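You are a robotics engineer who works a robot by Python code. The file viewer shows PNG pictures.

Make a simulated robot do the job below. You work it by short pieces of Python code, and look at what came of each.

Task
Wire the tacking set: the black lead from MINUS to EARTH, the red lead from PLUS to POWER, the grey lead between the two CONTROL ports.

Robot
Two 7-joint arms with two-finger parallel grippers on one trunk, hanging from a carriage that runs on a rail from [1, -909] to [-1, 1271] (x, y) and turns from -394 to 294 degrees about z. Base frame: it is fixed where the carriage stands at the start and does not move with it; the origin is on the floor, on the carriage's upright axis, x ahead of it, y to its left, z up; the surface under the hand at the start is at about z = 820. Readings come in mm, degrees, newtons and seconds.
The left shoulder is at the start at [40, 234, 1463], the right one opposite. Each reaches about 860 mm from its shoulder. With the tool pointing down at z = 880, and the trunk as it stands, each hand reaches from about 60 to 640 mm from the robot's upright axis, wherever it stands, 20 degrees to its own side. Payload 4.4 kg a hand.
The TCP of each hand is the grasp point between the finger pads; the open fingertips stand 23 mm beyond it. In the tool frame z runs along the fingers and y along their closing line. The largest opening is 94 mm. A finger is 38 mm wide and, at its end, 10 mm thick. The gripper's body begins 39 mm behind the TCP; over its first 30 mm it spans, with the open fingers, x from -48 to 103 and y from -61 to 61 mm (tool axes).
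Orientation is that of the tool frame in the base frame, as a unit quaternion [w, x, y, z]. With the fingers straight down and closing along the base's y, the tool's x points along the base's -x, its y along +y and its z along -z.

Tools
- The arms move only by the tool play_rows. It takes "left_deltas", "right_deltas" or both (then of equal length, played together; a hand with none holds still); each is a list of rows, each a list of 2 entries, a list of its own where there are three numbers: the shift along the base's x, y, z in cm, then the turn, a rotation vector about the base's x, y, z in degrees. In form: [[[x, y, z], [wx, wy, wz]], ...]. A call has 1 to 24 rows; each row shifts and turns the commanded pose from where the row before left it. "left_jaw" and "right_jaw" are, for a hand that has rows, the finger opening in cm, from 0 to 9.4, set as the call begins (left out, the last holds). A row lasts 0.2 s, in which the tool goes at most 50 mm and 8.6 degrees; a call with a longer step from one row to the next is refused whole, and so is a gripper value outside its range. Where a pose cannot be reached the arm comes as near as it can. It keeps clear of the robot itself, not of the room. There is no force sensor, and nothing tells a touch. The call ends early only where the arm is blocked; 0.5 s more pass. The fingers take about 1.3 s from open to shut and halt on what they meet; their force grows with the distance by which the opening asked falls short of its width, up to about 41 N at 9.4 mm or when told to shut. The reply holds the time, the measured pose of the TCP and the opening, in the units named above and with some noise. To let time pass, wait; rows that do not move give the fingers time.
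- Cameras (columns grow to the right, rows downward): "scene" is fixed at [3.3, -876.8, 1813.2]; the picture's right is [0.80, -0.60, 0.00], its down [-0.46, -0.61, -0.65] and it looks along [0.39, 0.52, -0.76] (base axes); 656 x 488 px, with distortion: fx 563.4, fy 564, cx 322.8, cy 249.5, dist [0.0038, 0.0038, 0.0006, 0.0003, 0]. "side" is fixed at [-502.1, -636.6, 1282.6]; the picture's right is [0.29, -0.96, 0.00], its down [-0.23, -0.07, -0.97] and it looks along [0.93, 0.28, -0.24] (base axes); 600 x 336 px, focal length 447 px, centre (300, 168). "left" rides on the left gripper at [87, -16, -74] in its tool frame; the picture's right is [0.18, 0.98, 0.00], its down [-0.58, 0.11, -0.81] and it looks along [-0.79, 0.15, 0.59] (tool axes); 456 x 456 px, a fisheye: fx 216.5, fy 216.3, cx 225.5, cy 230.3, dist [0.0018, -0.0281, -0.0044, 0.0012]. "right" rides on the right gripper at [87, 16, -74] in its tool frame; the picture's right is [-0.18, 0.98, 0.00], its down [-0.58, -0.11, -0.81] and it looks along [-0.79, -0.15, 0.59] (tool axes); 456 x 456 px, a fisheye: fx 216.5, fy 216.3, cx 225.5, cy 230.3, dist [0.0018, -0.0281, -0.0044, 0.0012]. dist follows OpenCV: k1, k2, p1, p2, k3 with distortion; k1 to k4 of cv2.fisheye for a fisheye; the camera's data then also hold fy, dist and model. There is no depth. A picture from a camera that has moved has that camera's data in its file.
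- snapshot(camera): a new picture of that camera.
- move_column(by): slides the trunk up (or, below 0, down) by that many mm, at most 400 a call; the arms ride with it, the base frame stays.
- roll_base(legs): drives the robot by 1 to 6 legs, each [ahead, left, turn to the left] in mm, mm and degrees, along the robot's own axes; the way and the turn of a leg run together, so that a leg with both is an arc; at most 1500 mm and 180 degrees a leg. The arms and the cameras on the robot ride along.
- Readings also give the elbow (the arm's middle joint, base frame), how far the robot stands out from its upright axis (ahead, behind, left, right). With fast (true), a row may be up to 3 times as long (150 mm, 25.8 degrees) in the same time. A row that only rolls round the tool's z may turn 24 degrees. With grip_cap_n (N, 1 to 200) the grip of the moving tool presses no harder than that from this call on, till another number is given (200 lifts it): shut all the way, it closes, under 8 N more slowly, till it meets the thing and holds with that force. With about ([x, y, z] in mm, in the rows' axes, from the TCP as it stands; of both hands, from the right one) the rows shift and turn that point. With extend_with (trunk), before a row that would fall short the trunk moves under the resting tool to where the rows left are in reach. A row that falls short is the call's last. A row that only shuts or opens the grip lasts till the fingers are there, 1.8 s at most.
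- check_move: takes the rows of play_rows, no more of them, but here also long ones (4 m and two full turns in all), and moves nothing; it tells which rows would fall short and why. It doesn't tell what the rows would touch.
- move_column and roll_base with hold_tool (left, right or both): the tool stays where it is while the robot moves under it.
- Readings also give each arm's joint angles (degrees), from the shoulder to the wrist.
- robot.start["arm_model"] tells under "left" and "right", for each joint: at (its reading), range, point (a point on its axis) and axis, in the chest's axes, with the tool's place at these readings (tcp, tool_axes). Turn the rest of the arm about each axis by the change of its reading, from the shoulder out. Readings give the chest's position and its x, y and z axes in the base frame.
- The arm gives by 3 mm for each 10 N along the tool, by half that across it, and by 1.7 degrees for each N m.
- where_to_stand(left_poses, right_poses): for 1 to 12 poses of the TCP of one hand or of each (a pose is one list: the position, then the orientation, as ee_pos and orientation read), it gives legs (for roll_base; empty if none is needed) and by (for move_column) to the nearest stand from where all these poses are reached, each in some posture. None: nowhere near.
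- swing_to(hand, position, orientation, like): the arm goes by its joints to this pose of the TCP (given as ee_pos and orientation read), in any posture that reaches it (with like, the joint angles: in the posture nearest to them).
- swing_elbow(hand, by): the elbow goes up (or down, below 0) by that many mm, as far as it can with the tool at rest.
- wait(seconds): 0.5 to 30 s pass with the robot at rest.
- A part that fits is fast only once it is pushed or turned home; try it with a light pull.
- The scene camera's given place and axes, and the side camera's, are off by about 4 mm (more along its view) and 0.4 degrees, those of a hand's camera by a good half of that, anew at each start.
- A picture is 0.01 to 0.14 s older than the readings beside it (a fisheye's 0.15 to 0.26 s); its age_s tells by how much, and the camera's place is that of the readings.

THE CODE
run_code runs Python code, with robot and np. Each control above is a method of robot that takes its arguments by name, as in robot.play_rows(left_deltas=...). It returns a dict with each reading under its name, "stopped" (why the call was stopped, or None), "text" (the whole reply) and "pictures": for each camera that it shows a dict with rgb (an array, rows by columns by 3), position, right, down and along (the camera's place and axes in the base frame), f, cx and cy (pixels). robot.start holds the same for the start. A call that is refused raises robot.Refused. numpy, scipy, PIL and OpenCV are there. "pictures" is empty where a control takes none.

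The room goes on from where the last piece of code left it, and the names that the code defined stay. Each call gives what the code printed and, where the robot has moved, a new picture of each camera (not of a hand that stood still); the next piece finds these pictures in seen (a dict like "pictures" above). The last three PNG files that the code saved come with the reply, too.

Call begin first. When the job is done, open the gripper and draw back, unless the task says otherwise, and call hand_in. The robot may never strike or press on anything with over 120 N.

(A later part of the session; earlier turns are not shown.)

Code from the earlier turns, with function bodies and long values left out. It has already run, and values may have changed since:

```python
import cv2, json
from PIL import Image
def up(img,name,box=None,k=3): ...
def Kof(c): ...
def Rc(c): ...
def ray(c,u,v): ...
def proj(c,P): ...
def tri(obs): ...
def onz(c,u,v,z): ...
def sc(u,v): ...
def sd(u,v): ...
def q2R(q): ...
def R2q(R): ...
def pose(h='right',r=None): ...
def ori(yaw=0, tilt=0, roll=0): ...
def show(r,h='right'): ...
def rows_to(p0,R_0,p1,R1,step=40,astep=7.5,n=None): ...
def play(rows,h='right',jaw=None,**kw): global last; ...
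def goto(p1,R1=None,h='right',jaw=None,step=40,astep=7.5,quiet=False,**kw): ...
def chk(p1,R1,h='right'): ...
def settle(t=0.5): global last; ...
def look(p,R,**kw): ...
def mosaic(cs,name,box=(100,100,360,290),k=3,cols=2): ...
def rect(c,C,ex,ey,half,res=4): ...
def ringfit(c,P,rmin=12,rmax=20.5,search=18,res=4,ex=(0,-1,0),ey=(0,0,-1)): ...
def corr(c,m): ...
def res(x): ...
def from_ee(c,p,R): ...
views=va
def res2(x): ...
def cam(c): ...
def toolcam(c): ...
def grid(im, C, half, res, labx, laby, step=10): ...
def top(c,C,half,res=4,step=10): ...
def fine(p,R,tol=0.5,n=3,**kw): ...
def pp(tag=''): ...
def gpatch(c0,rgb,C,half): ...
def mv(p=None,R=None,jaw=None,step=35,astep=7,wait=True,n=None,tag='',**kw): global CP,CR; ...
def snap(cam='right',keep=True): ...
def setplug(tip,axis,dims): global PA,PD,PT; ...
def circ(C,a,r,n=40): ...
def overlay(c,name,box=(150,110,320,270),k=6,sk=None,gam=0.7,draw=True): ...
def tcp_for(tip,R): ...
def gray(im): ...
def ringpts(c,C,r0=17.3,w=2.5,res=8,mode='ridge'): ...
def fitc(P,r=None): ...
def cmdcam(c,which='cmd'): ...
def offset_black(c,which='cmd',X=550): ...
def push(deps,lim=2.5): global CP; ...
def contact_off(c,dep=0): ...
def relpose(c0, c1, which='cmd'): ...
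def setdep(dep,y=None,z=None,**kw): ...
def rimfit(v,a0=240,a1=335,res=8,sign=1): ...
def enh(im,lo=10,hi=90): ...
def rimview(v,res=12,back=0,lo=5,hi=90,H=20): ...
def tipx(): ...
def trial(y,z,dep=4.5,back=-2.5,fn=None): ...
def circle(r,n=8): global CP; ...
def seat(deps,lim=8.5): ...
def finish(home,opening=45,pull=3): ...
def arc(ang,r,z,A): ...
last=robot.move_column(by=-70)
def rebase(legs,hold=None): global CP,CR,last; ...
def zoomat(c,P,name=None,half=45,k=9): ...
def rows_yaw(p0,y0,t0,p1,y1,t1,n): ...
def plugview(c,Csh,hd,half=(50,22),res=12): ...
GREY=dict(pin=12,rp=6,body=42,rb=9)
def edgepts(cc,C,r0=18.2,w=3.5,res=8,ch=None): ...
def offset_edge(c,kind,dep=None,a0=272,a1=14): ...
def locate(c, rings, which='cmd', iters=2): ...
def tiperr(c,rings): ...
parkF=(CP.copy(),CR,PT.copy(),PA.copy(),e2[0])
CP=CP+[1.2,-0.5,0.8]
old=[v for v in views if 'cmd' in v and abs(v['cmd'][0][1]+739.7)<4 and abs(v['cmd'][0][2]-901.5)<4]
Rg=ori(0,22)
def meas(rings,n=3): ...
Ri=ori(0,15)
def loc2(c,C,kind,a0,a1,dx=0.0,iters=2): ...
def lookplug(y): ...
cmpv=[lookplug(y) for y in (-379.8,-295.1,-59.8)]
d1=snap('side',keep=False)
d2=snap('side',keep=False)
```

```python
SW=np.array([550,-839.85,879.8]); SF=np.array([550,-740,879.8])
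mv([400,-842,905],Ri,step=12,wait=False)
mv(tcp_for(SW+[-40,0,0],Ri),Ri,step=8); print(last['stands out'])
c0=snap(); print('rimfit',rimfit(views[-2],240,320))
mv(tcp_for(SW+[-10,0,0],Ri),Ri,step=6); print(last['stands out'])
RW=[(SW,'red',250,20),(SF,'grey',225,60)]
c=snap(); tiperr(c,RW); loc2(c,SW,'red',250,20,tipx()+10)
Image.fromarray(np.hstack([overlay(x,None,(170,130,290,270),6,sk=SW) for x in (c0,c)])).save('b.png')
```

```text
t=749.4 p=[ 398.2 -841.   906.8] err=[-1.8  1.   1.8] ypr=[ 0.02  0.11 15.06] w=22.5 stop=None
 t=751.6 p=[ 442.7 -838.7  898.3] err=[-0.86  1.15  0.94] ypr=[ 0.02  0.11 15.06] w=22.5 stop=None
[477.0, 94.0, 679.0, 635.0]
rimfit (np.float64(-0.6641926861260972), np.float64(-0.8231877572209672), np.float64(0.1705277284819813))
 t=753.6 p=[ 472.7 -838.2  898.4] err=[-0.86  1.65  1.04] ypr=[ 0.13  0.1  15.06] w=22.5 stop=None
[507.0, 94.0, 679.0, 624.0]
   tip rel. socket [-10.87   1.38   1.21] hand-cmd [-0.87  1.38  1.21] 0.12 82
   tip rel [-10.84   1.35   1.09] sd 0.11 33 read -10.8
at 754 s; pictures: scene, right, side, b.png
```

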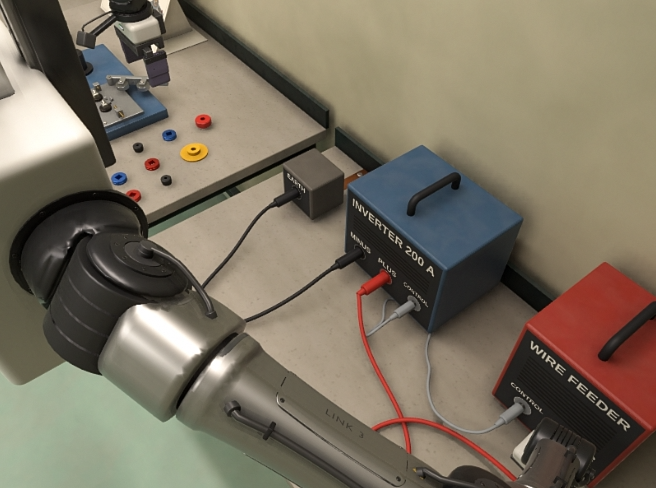

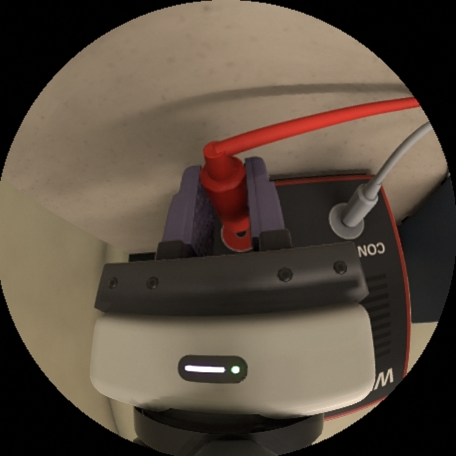

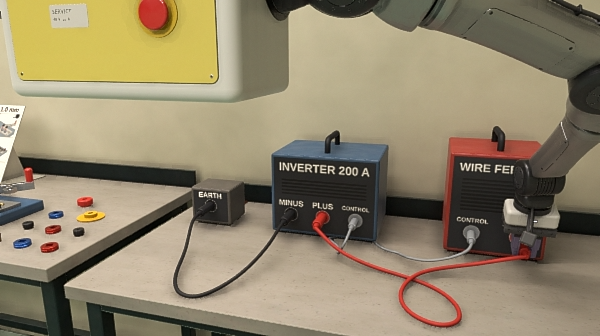

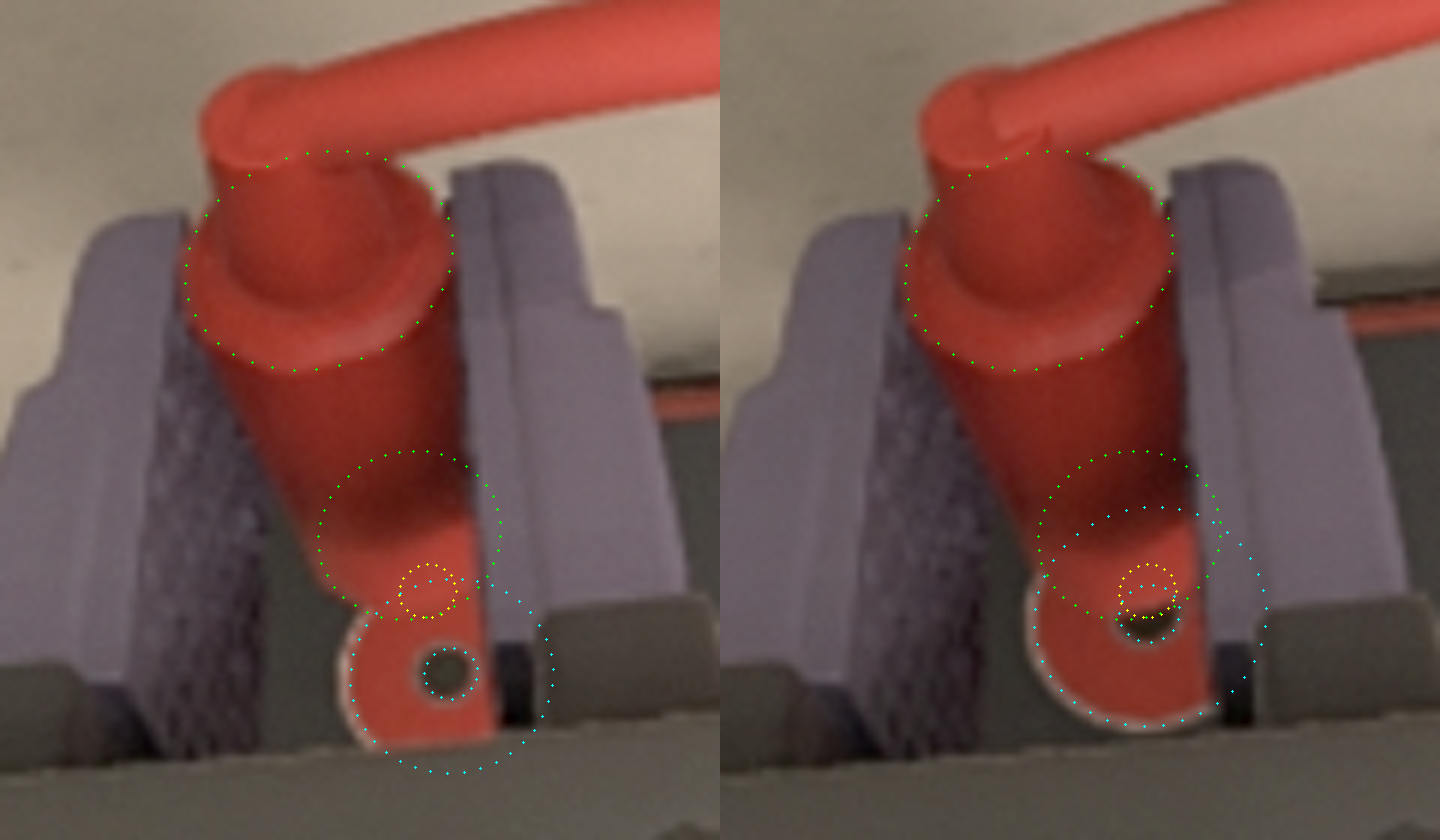

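```python
setdep(-3,y=CP[1]-1.1,z=CP[2]-1.1,step=3); c=snap(); e=tiperr(c,RW)
setdep(0,y=CP[1]+np.clip(0.25-e[1],-.6,.6),z=CP[2]+np.clip(0.0-e[2],-.6,.6)); c1=snap(); e=tiperr(c1,RW)
setdep(4); c2=snap(); e=tiperr(c2,RW); print(tipx())
setdep(7); c3=snap(); e=tiperr(c3,RW); print(tipx())
Image.fromarray(np.hstack([overlay(x,None,(190,150,270,260),5,sk=SW) for x in (c,c1,c2,c3)])).save('b.png')
```

```text
t=755.8 p=[ 479.4 -839.1  897.8] err=[-1.16  1.85  1.54] ypr=[ 0.13  0.1  15.06] w=22.5 stop=None
   tip rel. socket [-4.72  0.88 -0.28] hand-cmd [-1.72  1.98  0.82] 0.14 82
 t=757.1 p=[ 482.7 -839.5  898.3] err=[-0.86  2.05  1.75] ypr=[ 0.13  0.1  15.06] w=22.5 stop=None
   tip rel. socket [-1.87 -0.13  0.38] hand-cmd [-1.87  1.57  1.2 ] 0.14 82
 t=758.3 p=[ 486.1 -840.2  896.9] err=[-1.46  1.35  0.35] ypr=[ 0.13  0.1  15.06] w=22.5 stop=None
   tip rel. socket [ 2.28 -0.03 -0.25] hand-cmd [-1.72  1.67  0.57] 0.14 82
2.557427735821875
 t=759.6 p=[ 488.5 -840.2  897.1] err=[-2.06  1.35  0.55] ypr=[ 0.13  0.1  14.93] w=22.5 stop=None
   tip rel. socket [ 4.74  0.05 -0.03] hand-cmd [-2.26  1.75  0.79] 0.12 82
4.91800932703643
at 760 s; pictures: scene, right, side, b.png
```

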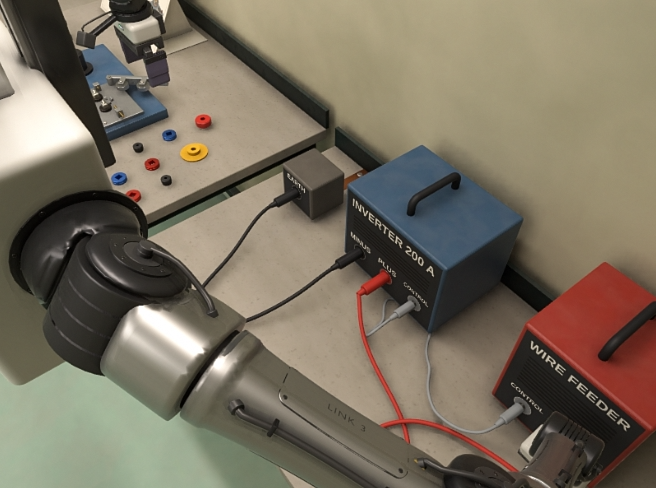

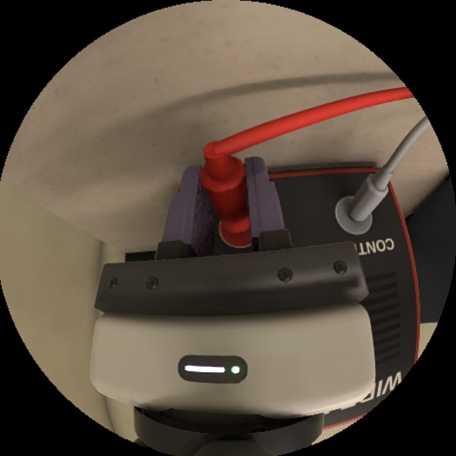

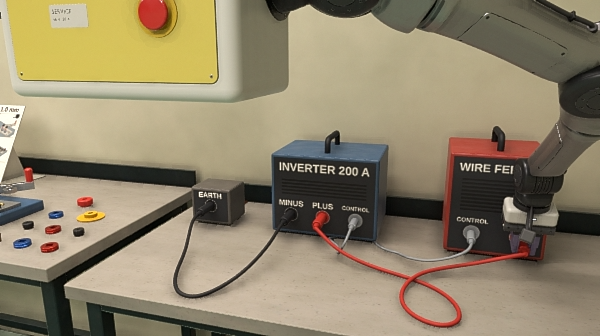

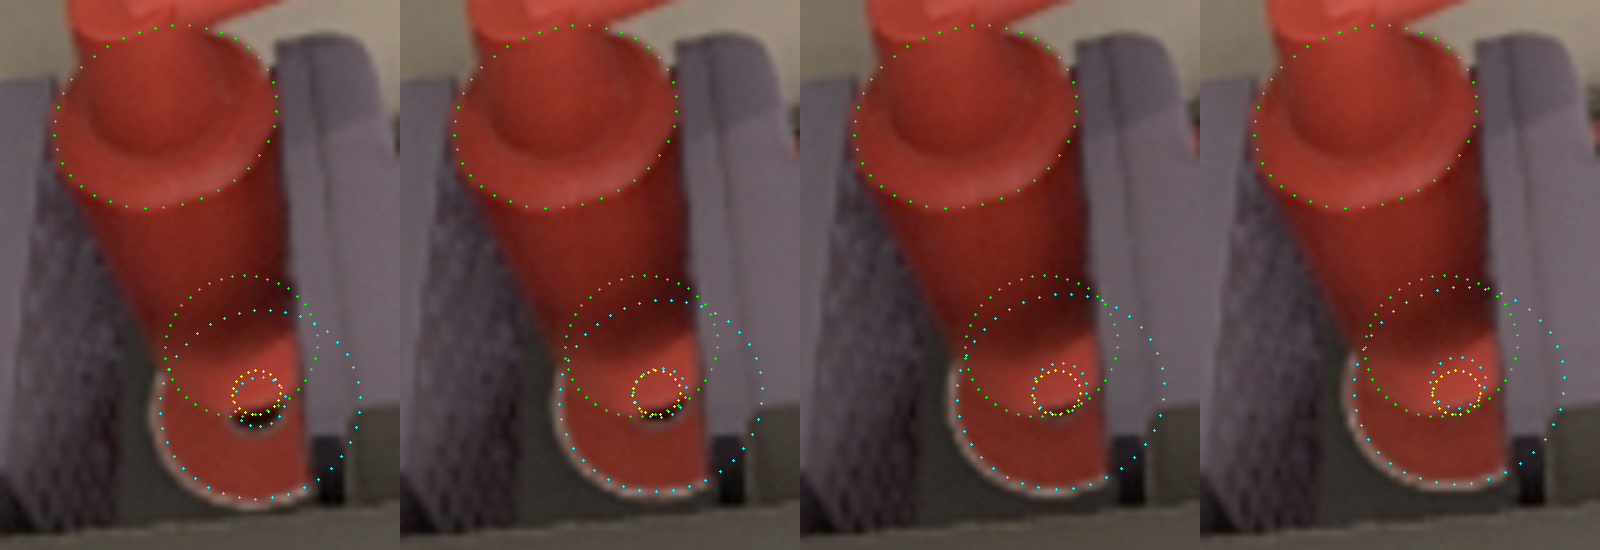

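```python
for dep in (10,14,18,22,26,28.5):
    setdep(dep,tag=f'dep {dep}'); c=snap(); e=tiperr(c,RW); print('      read',round(tipx(),1),'lag',round(dep-1.7-e[0],1))
    if last['stopped'] or dep-1.7-e[0]>(4 if dep<15 else 8): break
overlay(c,'b.png',(160,110,300,270),6,sk=SW); print(last['stands out'])
```

```text
dep 10 t=760.7 p=[ 488.7 -840.3  896.9] err=[-4.86  1.25  0.35] ypr=[ 0.37  0.18 14.93] w=22.5 stop=None
   tip rel. socket [ 4.74  0.29 -0.09] hand-cmd [-5.26  1.99  0.73] 0.12 82
      read 5.1 lag 3.6
dep 14 t=761.9 p=[ 488.9 -840.2  897. ] err=[-8.66  1.35  0.45] ypr=[ 0.47  0.05 14.82] w=22.5 stop=None
   tip rel. socket [ 4.79  0.44 -0.14] hand-cmd [-9.21  2.14  0.68] 0.11 82
      read 5.3 lag 7.5
[523.0, 94.0, 679.0, 618.0]
at 762 s; pictures: scene, side, b.png
```

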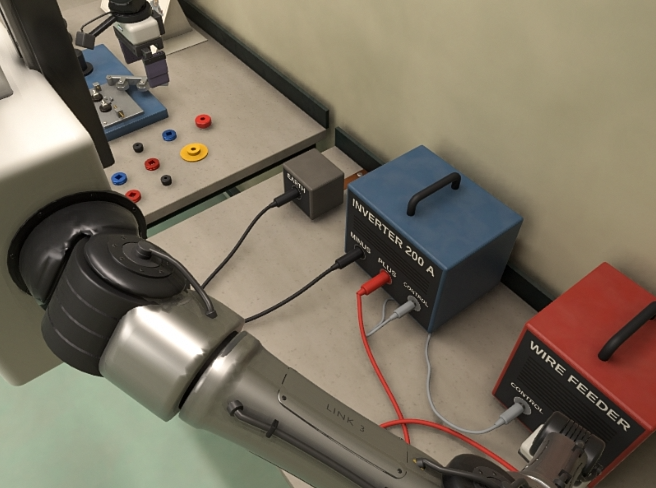

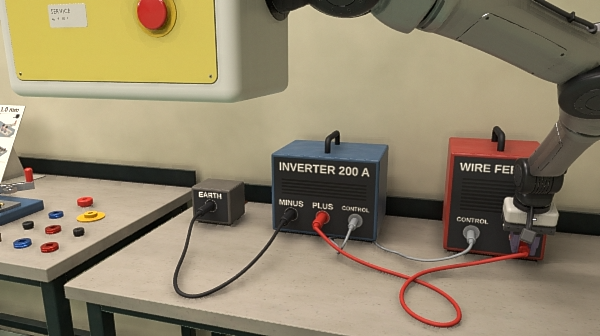

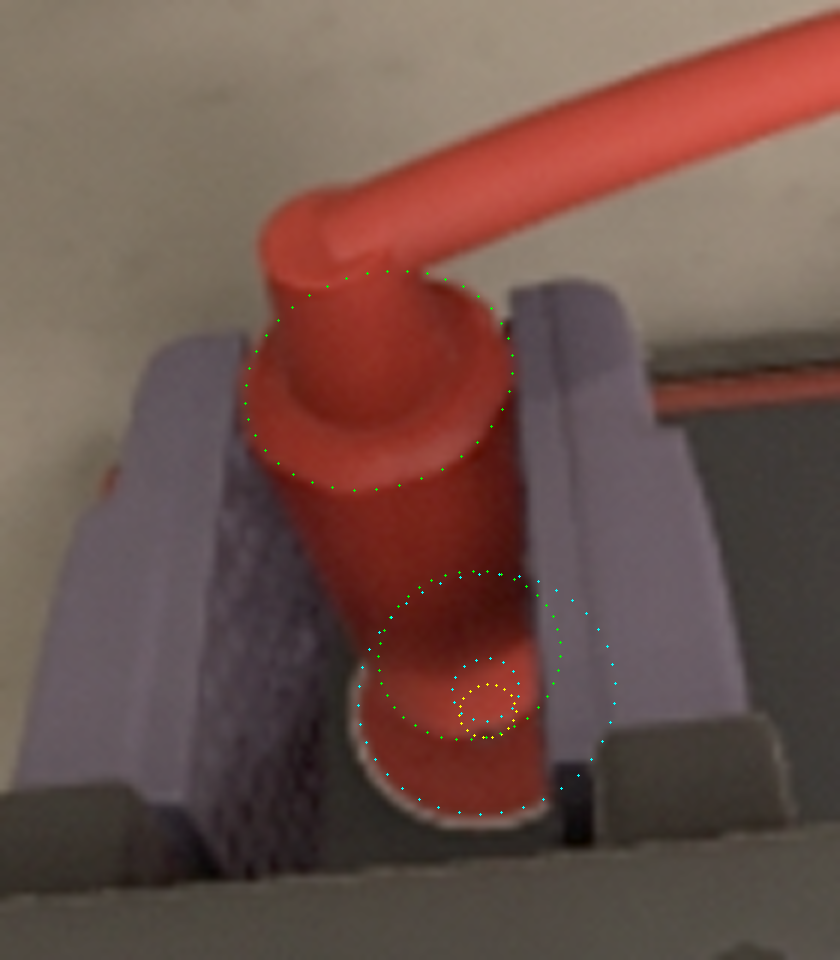

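```python
setdep(4,step=3); c=snap(); e=tiperr(c,RW)
setdep(8.8,y=CP[1]+np.clip(0.25-e[1],-.5,.5),z=CP[2]+np.clip(-0.6-e[2],-.7,.7)); c=snap(); e=tiperr(c,RW)
for r in (0.8,1.3):
    if e[0]>5.8: break
    circle(r); c=snap(); e=tiperr(c,RW); print(r,tipx())
```

```text
t=763.5 p=[ 486.1 -841.3  896.9] err=[-1.46  0.25  0.35] ypr=[ 0.02  0.11 15.06] w=22.5 stop=None
   tip rel. socket [ 2.76 -0.93 -0.29] hand-cmd [-1.24  0.77  0.53] 0.14 82
 t=764.9 p=[ 490.6 -838.9  897. ] err=[-1.76  2.15  0.76] ypr=[ 0.13  0.1  15.06] w=22.5 stop=None
   tip rel. socket [7.38 0.53 0.12] hand-cmd [-1.42  1.73  1.25] 0.11 82
at 765 s; pictures: scene, side
```

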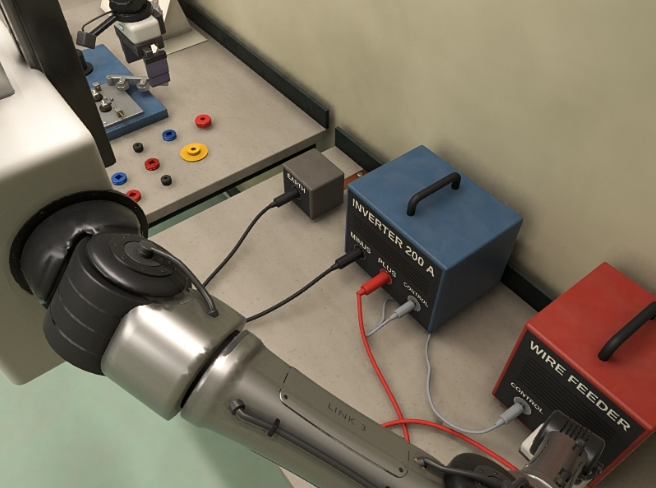

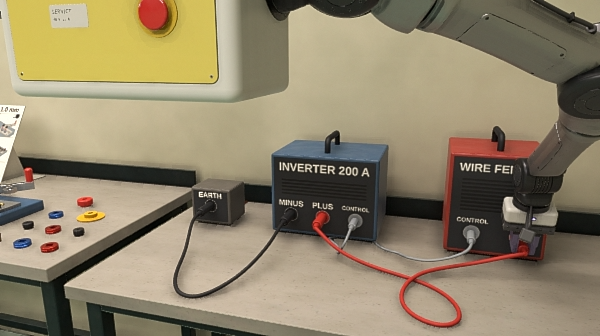

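```python
setdep(8.8,y=CP[1]+0.2,z=CP[2]+0.3)
for dep in (12,16,20,24,27.5):
    setdep(dep,tag=f'dep {dep}'); c=snap(); e=tiperr(c,RW); print('      read',round(tipx(),1),'lag',round(dep-1.5-e[0],1))
    if last['stopped'] or dep-1.5-e[0]>(4 if dep<15 else 7): break
circle(0.9); c=snap(); e=tiperr(c,RW)
overlay(c,'b.png',(160,110,300,270),6,sk=SW); print(last['stands out'])
```

```text
t=765.6 p=[ 490.6 -838.9  897. ] err=[-1.76  1.95  0.46] ypr=[ 0.13  0.1  15.06] w=22.5 stop=None
dep 12 t=766.8 p=[ 492.3 -840.2  898. ] err=[-3.26  0.65  1.46] ypr=[ 0.13  0.1  15.06] w=22.5 stop=None
   tip rel. socket [8.93 0.65 0.02] hand-cmd [-3.07  1.65  0.85] 0.11 82
      read 8.8 lag 1.6
dep 16 t=768.3 p=[ 497.5 -838.4  896. ] err=[-2.06  2.45 -0.54] ypr=[ 0.14  0.21 14.95] w=22.5 stop=None
   tip rel. socket [12.49  0.61  0.1 ] hand-cmd [-3.51  1.61  0.92] 0.14 82
      read 13.9 lag 2.0
dep 20 t=769.5 p=[ 499.3 -839.3  897.8] err=[-4.26  1.55  1.26] ypr=[ 0.24  0.08 14.95] w=22.5 stop=None
   tip rel. socket [15.78  0.54  0.14] hand-cmd [-4.22  1.54  0.97] 0.14 82
      read 15.7 lag 2.7
dep 24 t=770.7 p=[ 501.6 -839.1  897.5] err=[-5.96  1.75  0.96] ypr=[ 0.36  0.07 14.93] w=22.5 stop=None
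   tip rel. socket [16.95  0.56  0.12] hand-cmd [-7.05  1.56  0.95] 0.15 82
      read 18.0 lag 5.5
dep 27.5 t=771.8 p=[ 501.8 -840.1  896.9] err=[-9.26  0.75  0.36] ypr=[ 0.47  0.05 14.7 ] w=22.5 stop=None
   tip rel. socket [17.94  0.55  0.11] hand-cmd [-9.56  1.55  0.94] 0.11 82
      read 18.1 lag 8.1
   tip rel. socket [18.29  0.56  0.14] hand-cmd [-9.21  1.56  0.96] 0.12 82
[537.0, 94.0, 679.0, 615.0]
at 775 s; pictures: scene, right, side, b.png
```

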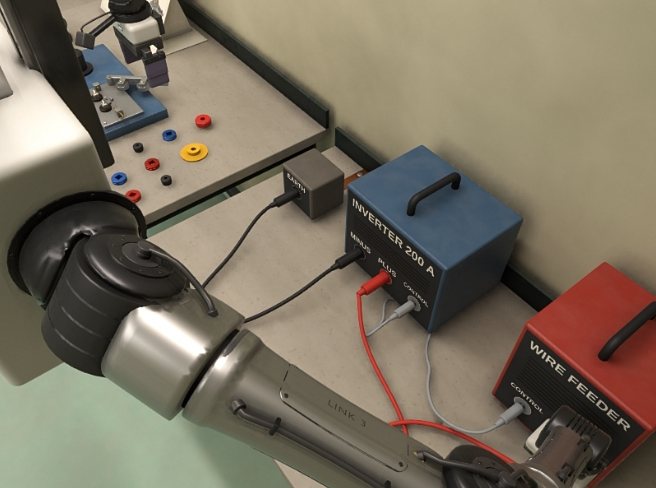

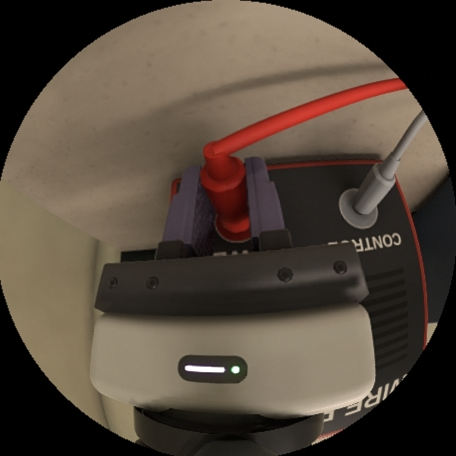

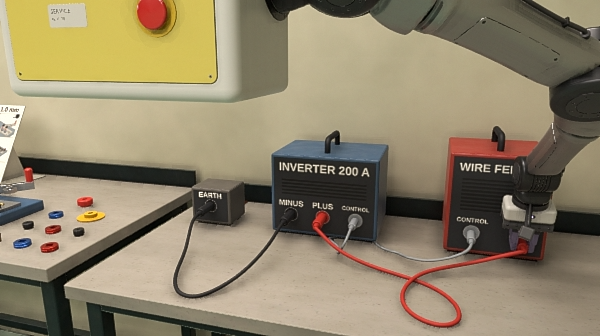

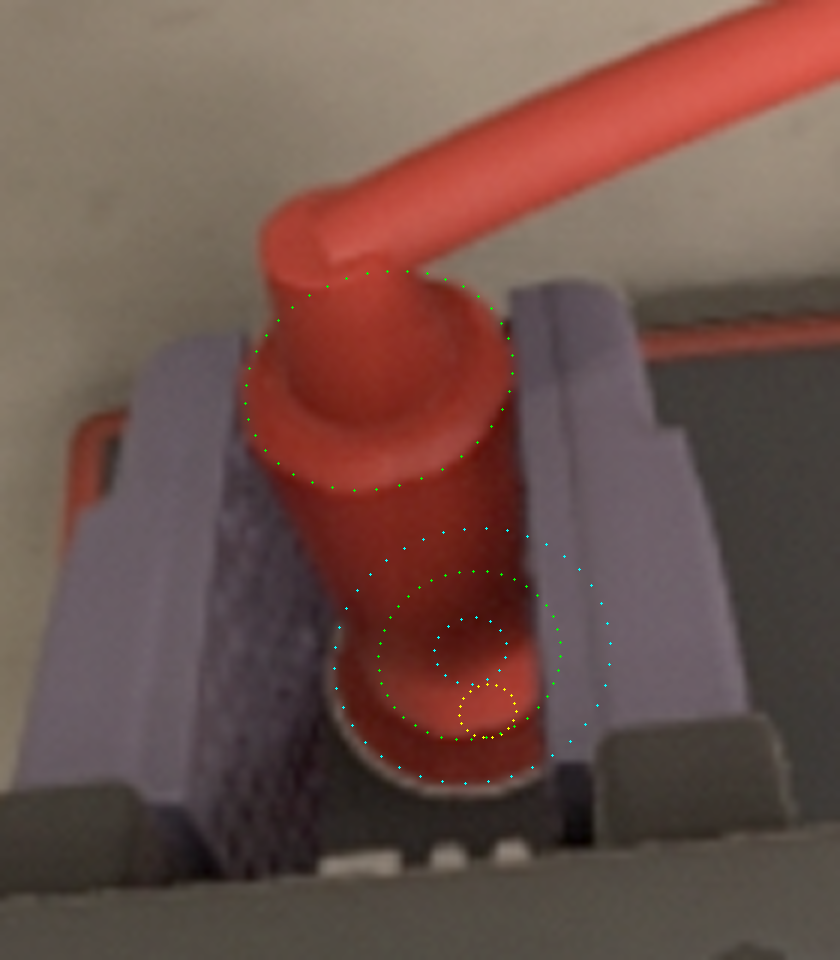

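```python
for dep in (30,31.5,33.5):
    setdep(dep,tag=f'dep {dep}'); c=snap(); e=tiperr(c,RW); print('      read',round(tipx(),1),'lag',round(dep-1.5-e[0],1))
    if last['stopped']: break
    circle(0.9); c=snap(); e=tiperr(c,RW)
    if dep-1.5-e[0]>10: break
overlay(c,'b.png',(160,110,300,270),6,sk=SW); print(last['stands out'])
```

```text
dep 30 t=775.7 p=[ 502.1 -840.4  896.4] err=[-11.46   0.45  -0.14] ypr=[ 0.48  0.17 14.59] w=22.5 stop=None
   tip rel. socket [18.39  0.54  0.17] hand-cmd [-11.61   1.54   1.  ] 0.12 82
      read 18.4 lag 10.1
   tip rel. socket [21.73  0.52  0.15] hand-cmd [-8.27  1.52  0.98] 0.22 81
dep 31.5 t=779.2 p=[ 507.1 -838.5  896.5] err=[-7.96  2.35 -0.04] ypr=[ 0.24  0.08 14.7 ] w=22.5 stop=None
   tip rel. socket [22.78  0.53  0.04] hand-cmd [-8.72  1.53  0.87] 0.25 82
      read 23.4 lag 7.2
   tip rel. socket [23.11  0.52  0.05] hand-cmd [-8.39  1.52  0.88] 0.28 81
dep 33.5 t=782.9 p=[ 507.1 -840.1  897.1] err=[-9.96  0.75  0.56] ypr=[ 0.26  0.2  14.71] w=22.5 stop=None
   tip rel. socket [23.07  0.5   0.07] hand-cmd [-10.43   1.5    0.9 ] 0.27 81
      read 23.4 lag 8.9
   tip rel. socket [23.15  0.52  0.05] hand-cmd [-10.35   1.52   0.88] 0.31 81
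[542.0, 94.0, 679.0, 613.0]
at 786 s; pictures: scene, right, side, b.png
```

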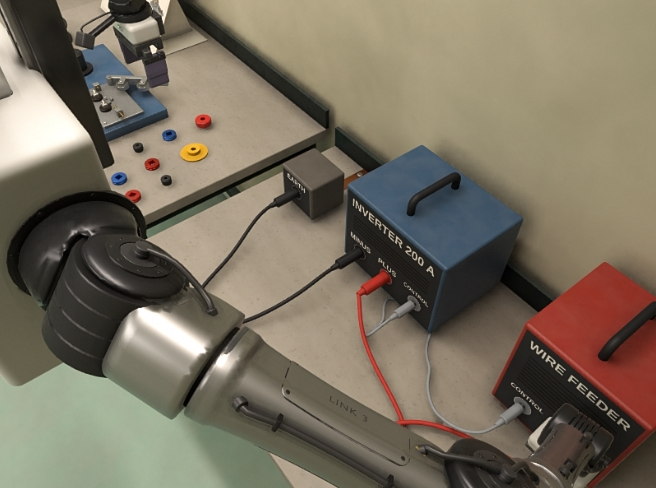

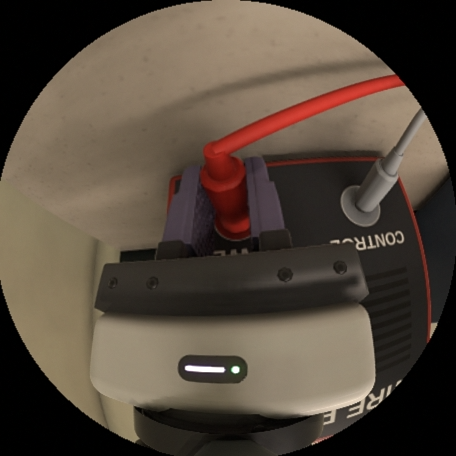

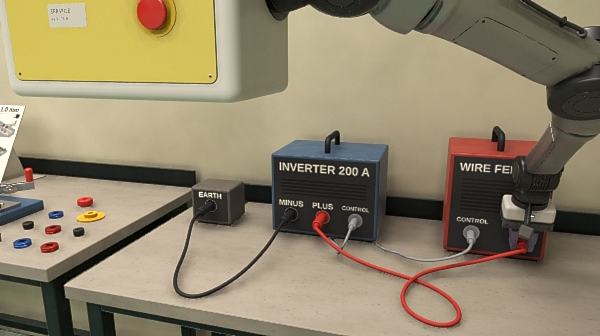

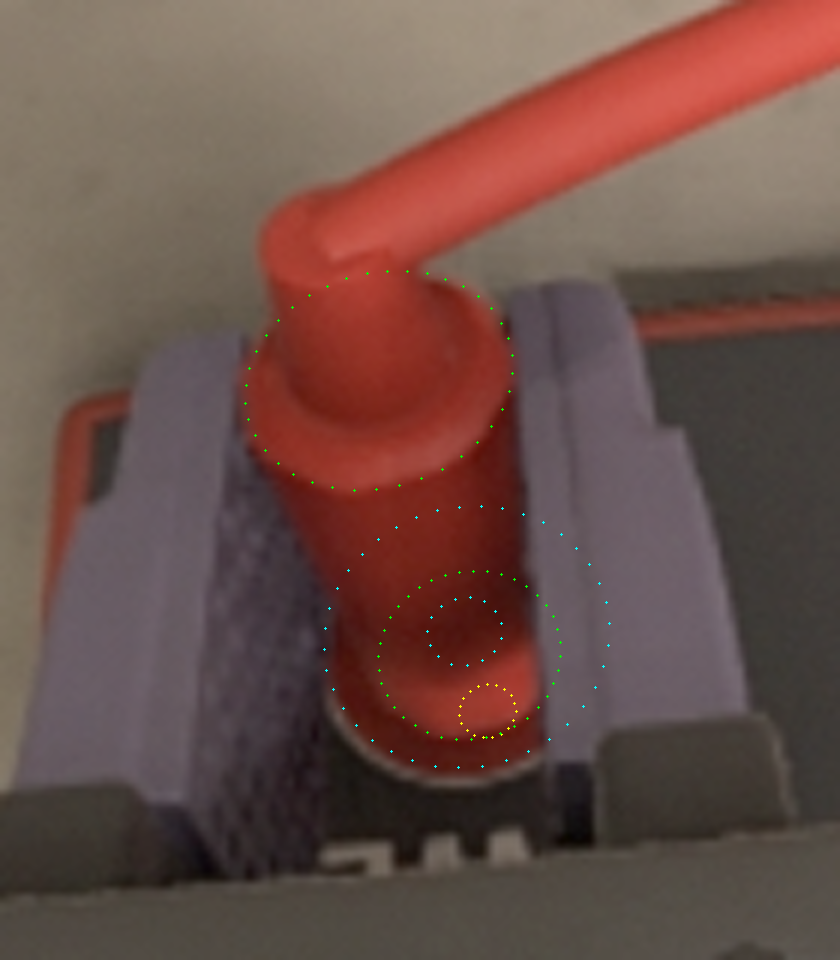

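```python
finish(24.6,45,3)
mv(jaw=60)
cw=lookplug(-839.85); cf=lookplug(-740)
def pv(c,y):
    C=np.array([520,y,879.8]); im=rect(cam(c),C,[0,-1,0],[-1,0,0],(25,55),9)
    im=(255*(np.clip(im/255.,0,1))**0.55).astype(np.uint8)
    return grid(im,C,(25,55),9,lambda a:-a,lambda b:C[0]-b,5)
Image.fromarray(np.hstack([pv(cmpv[0],-379.8),pv(cw,-839.85),pv(cf,-740)])).save('c.png')
```

```text
neutral t=786.9 p=[ 507.  -839.9  897. ] err=[-1.16  0.95  0.46] ypr=[-0.    0.   14.93] w=22.5 stop=None
pull t=787.9 p=[ 507.  -839.9  896.8] err=[1.84 0.95 0.26] ypr=[ 0.01  0.11 14.95] w=22.5 stop=None
repress t=789.3 p=[ 507.  -840.1  897. ] err=[-7.16  0.75  0.46] ypr=[ 0.14  0.21 14.82] w=22.5 stop=None
neutral t=790.4 p=[ 507.  -839.9  896.9] err=[-1.66  0.95  0.36] ypr=[ 0.13  0.1  14.82] w=22.5 stop=None
tip depth neutral/pull/repress 23.41821029131006 23.422788464055543 23.382816503320896
 t=791.8 p=[ 507.  -840.   896.9] err=[-1.66  0.85  0.36] ypr=[ 0.13  0.1  14.82] w=44.4 stop=None
 t=794.1 p=[ 499.4 -839.   943.3] err=[-1.26  1.85  1.76] ypr=[ 0.13  0.1  14.82] w=44.4 stop=None
 t=795.3 p=[ 499.4 -839.   943.3] err=[-1.26  1.85  1.76] ypr=[ 0.13  0.1  14.82] w=59.5 stop=None
 t=796.9 p=[ 488.1 -821.3  945.9] err=[-1.9   2.55  0.9 ] ypr=[-0.    0.   -0.23] w=59.5 stop=None
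 t=798.7 p=[ 489.1 -722.6  945.1] err=[-0.9  1.4  0.1] ypr=[-0.    0.   -0.23] w=59.5 stop=None
at 799 s; pictures: scene, right, side, c.png
```

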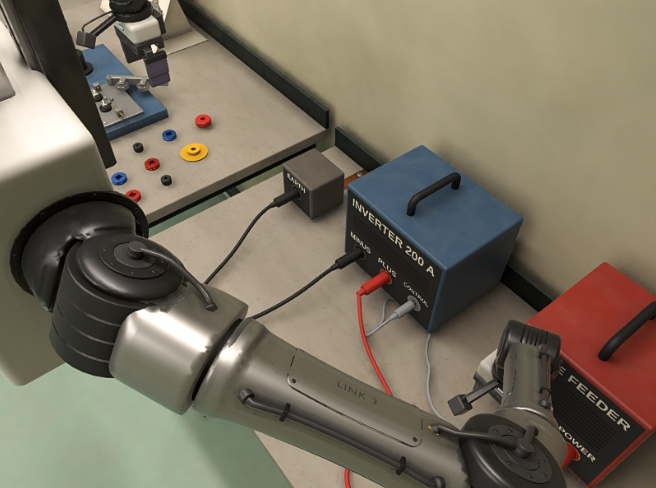

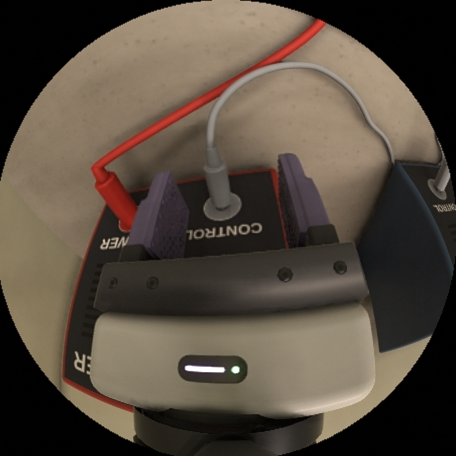

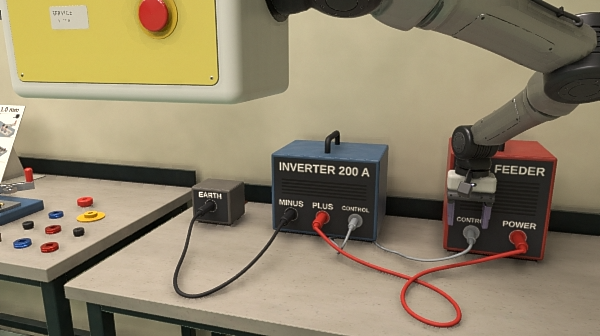

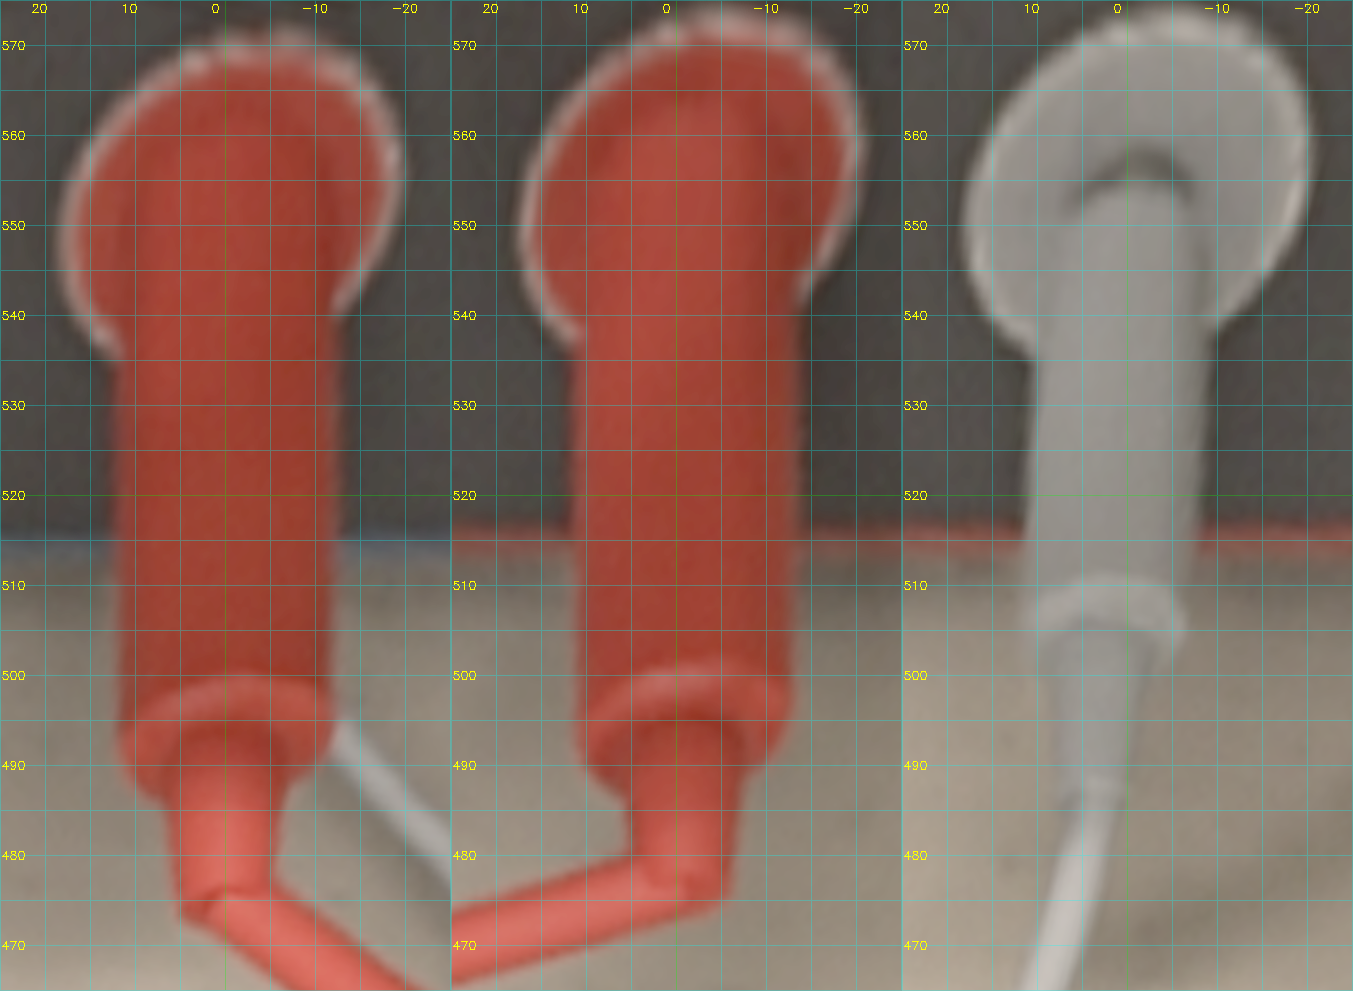

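```python
PT,PA=parkF[2].copy(),parkF[3].copy(); PD=GREY
mv([500,-740.5,935],Rg,jaw=34,step=15)
mv([509,-741,912],step=8,wait=False)
mv([511.0,-741.0,900.4],step=5); print(last['stands out'])
RF=[(SF,'grey',150,30),(SW,'red',110,330)]
c=snap(); e=tiperr(c,RF)
Image.fromarray(np.hstack([overlay(x,None,(170,125,290,245),7,sk=SF) for x in (old[-1],c)])).save('b.png')
```

```text
t=800.5 p=[ 499.5 -738.4  934.5] err=[-0.5  2.1 -0.5] ypr=[-0.09  0.13 21.68] w=33.5 stop=None
 t=801.8 p=[ 506.5 -738.9  913. ] err=[-2.5  2.1  1. ] ypr=[ 0.11 -0.02 22.15] w=33.5 stop=None
 t=803.1 p=[ 510.2 -739.3  900.5] err=[-0.8  1.7  0.1] ypr=[ 0.11 -0.02 22.15] w=33.5 stop=None
[537.0, 94.0, 679.0, 606.0]
   tip rel. socket [ 5.08  0.36 -0.49] hand-cmd [-2.09  1.36  0.44] 0.33 115
at 803 s; pictures: scene, right, side, b.png
```

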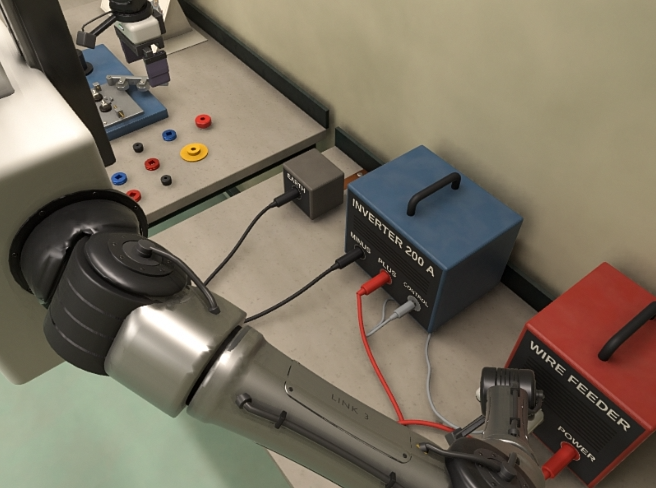

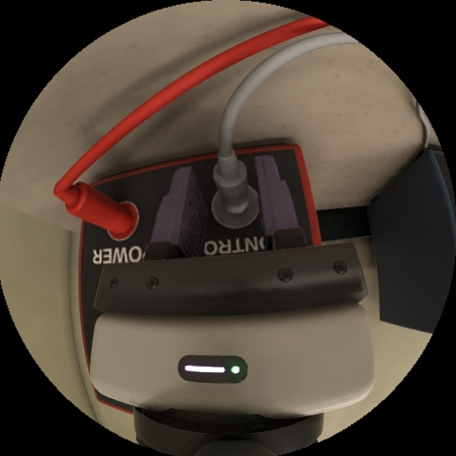

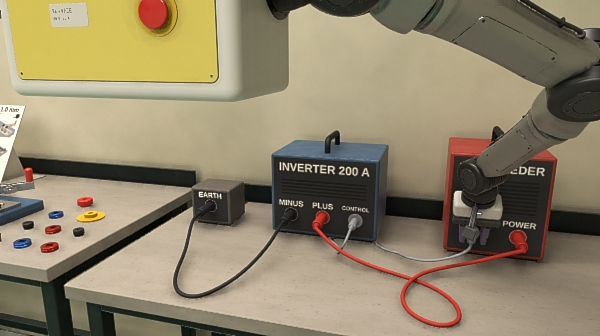

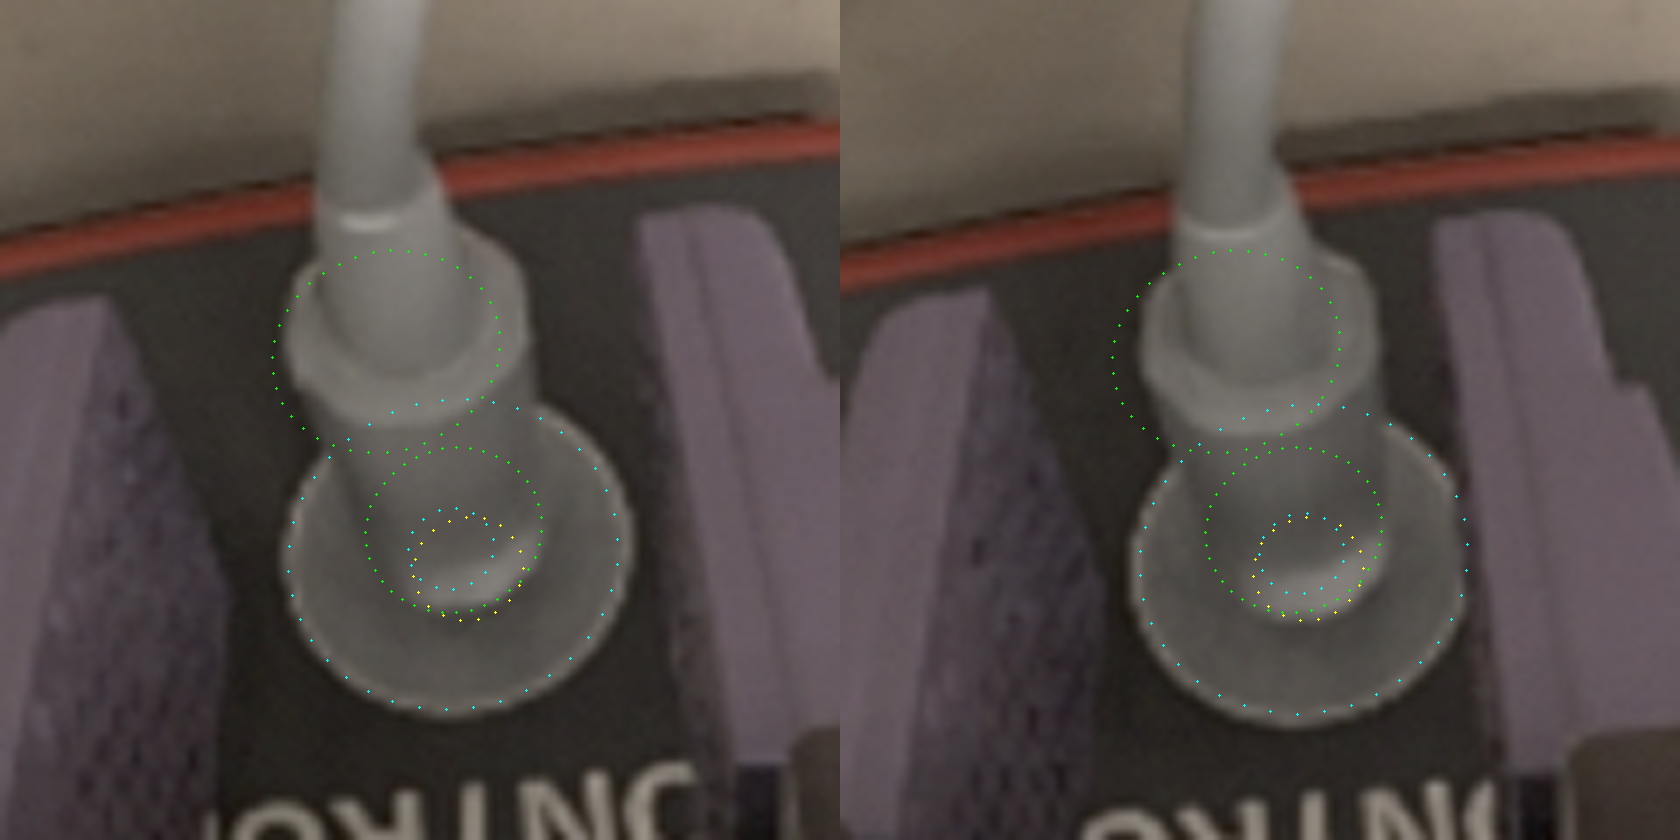

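```python
def regrip(S,droop,rings):
    P=np.asarray(S,float)+[2,0,0]; p0=CP.copy(); R1=ori(0,22+droop)
    mv(P+(R1*Rg.inv()).apply(p0-P),R1,step=3,astep=2)
    mv(jaw=23); settle(0.3)
    mv(jaw=0,grip_cap_n=200); settle(1.0); pp()
    a=snap()
    mv(p0,Rg,step=1.5,astep=1)
    b=snap(); tiperr(b,rings); return a,b
RF=[(SF,'grey',260,312),(SW,'red',110,330)]
mv(CP+[0,0.3,0])
a_,b_=regrip(SF,3.3,RF)
Image.fromarray(np.hstack([overlay(x,None,(180,125,280,245),5,sk=SF) for x in (old[-3],a_,b_)])).save('b.png')
```

```text
t=803.9 p=[ 510.2 -739.4  900.7] err=[-0.8  1.3  0.3] ypr=[ 0.11 -0.02 22.15] w=33.5 stop=None
 t=805.3 p=[ 507.6 -739.7  897.2] err=[-2.28  1.   -0.81] ypr=[ 0.02  0.11 25.07] w=33.5 stop=None
 t=806.6 p=[ 507.6 -739.5  897.1] err=[-2.28  1.2  -0.91] ypr=[ 0.02  0.11 25.07] w=22.8 stop=None
Traceback (most recent call last):
  File "code129", line 11, in <module>
    a_,b_=regrip(SF,3.3,RF)
          ~~~~~~^^^^^^^^^^^
  File "code129", line 4, in regrip
    mv(jaw=23); settle(0.3)
                ~~~~~~^^^^^
  File "code5", line 11, in settle
    last=robot.wait(seconds=t); return last
Refused: 0.3 is not a number from 0.5 to 30
at 807 s; pictures: scene, right, side
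```

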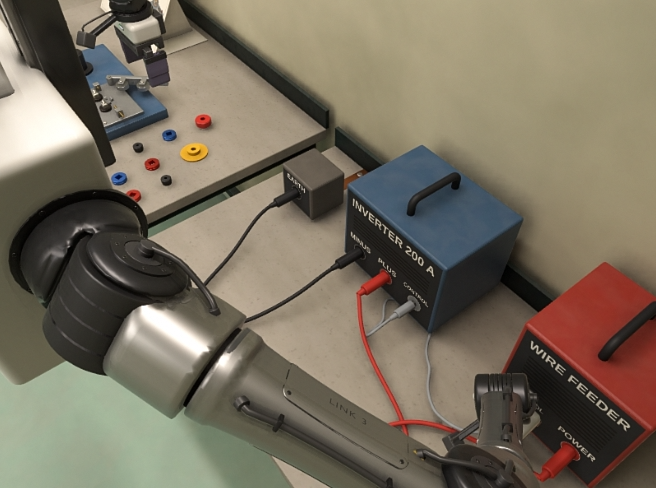

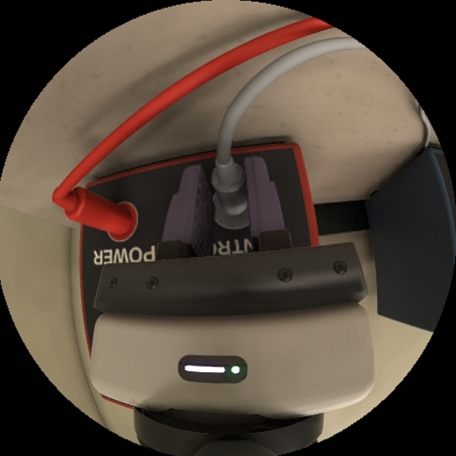

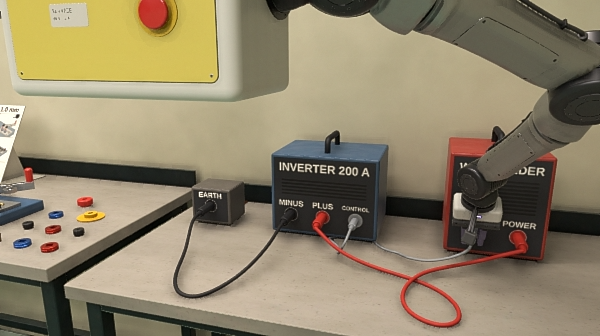

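```python
mv(jaw=0,grip_cap_n=200); settle(1.0); pp()
a_=snap()
mv([511.0,-740.7,900.6],Rg,step=1.5,astep=1)
b_=snap(); tiperr(b_,RF)
Image.fromarray(np.hstack([overlay(x,None,(180,125,280,245),5,sk=SF) for x in (old[-3],a_,b_)])).save('b.png')
```

```text
t=808.4 p=[ 507.4 -739.4  897. ] err=[-2.48  1.3  -1.01] ypr=[ 0.02  0.11 25.07] w=17.5 stop=None
 809.4 [ 507.4 -739.4  897. ] [ 0.02  0.11 25.07] 17.5 [-0.8, -294.9, 1392.9] None
 t=811.0 p=[ 509.  -739.3  900.5] err=[-2.   1.4 -0.1] ypr=[ 0.13  0.09 21.9 ] w=17.5 stop=None
   tip rel. socket [ 5.28  1.12 -1.07] hand-cmd [-1.89  1.82 -0.34] 0.13 69
at 811 s; pictures: scene, right, side, b.png
```

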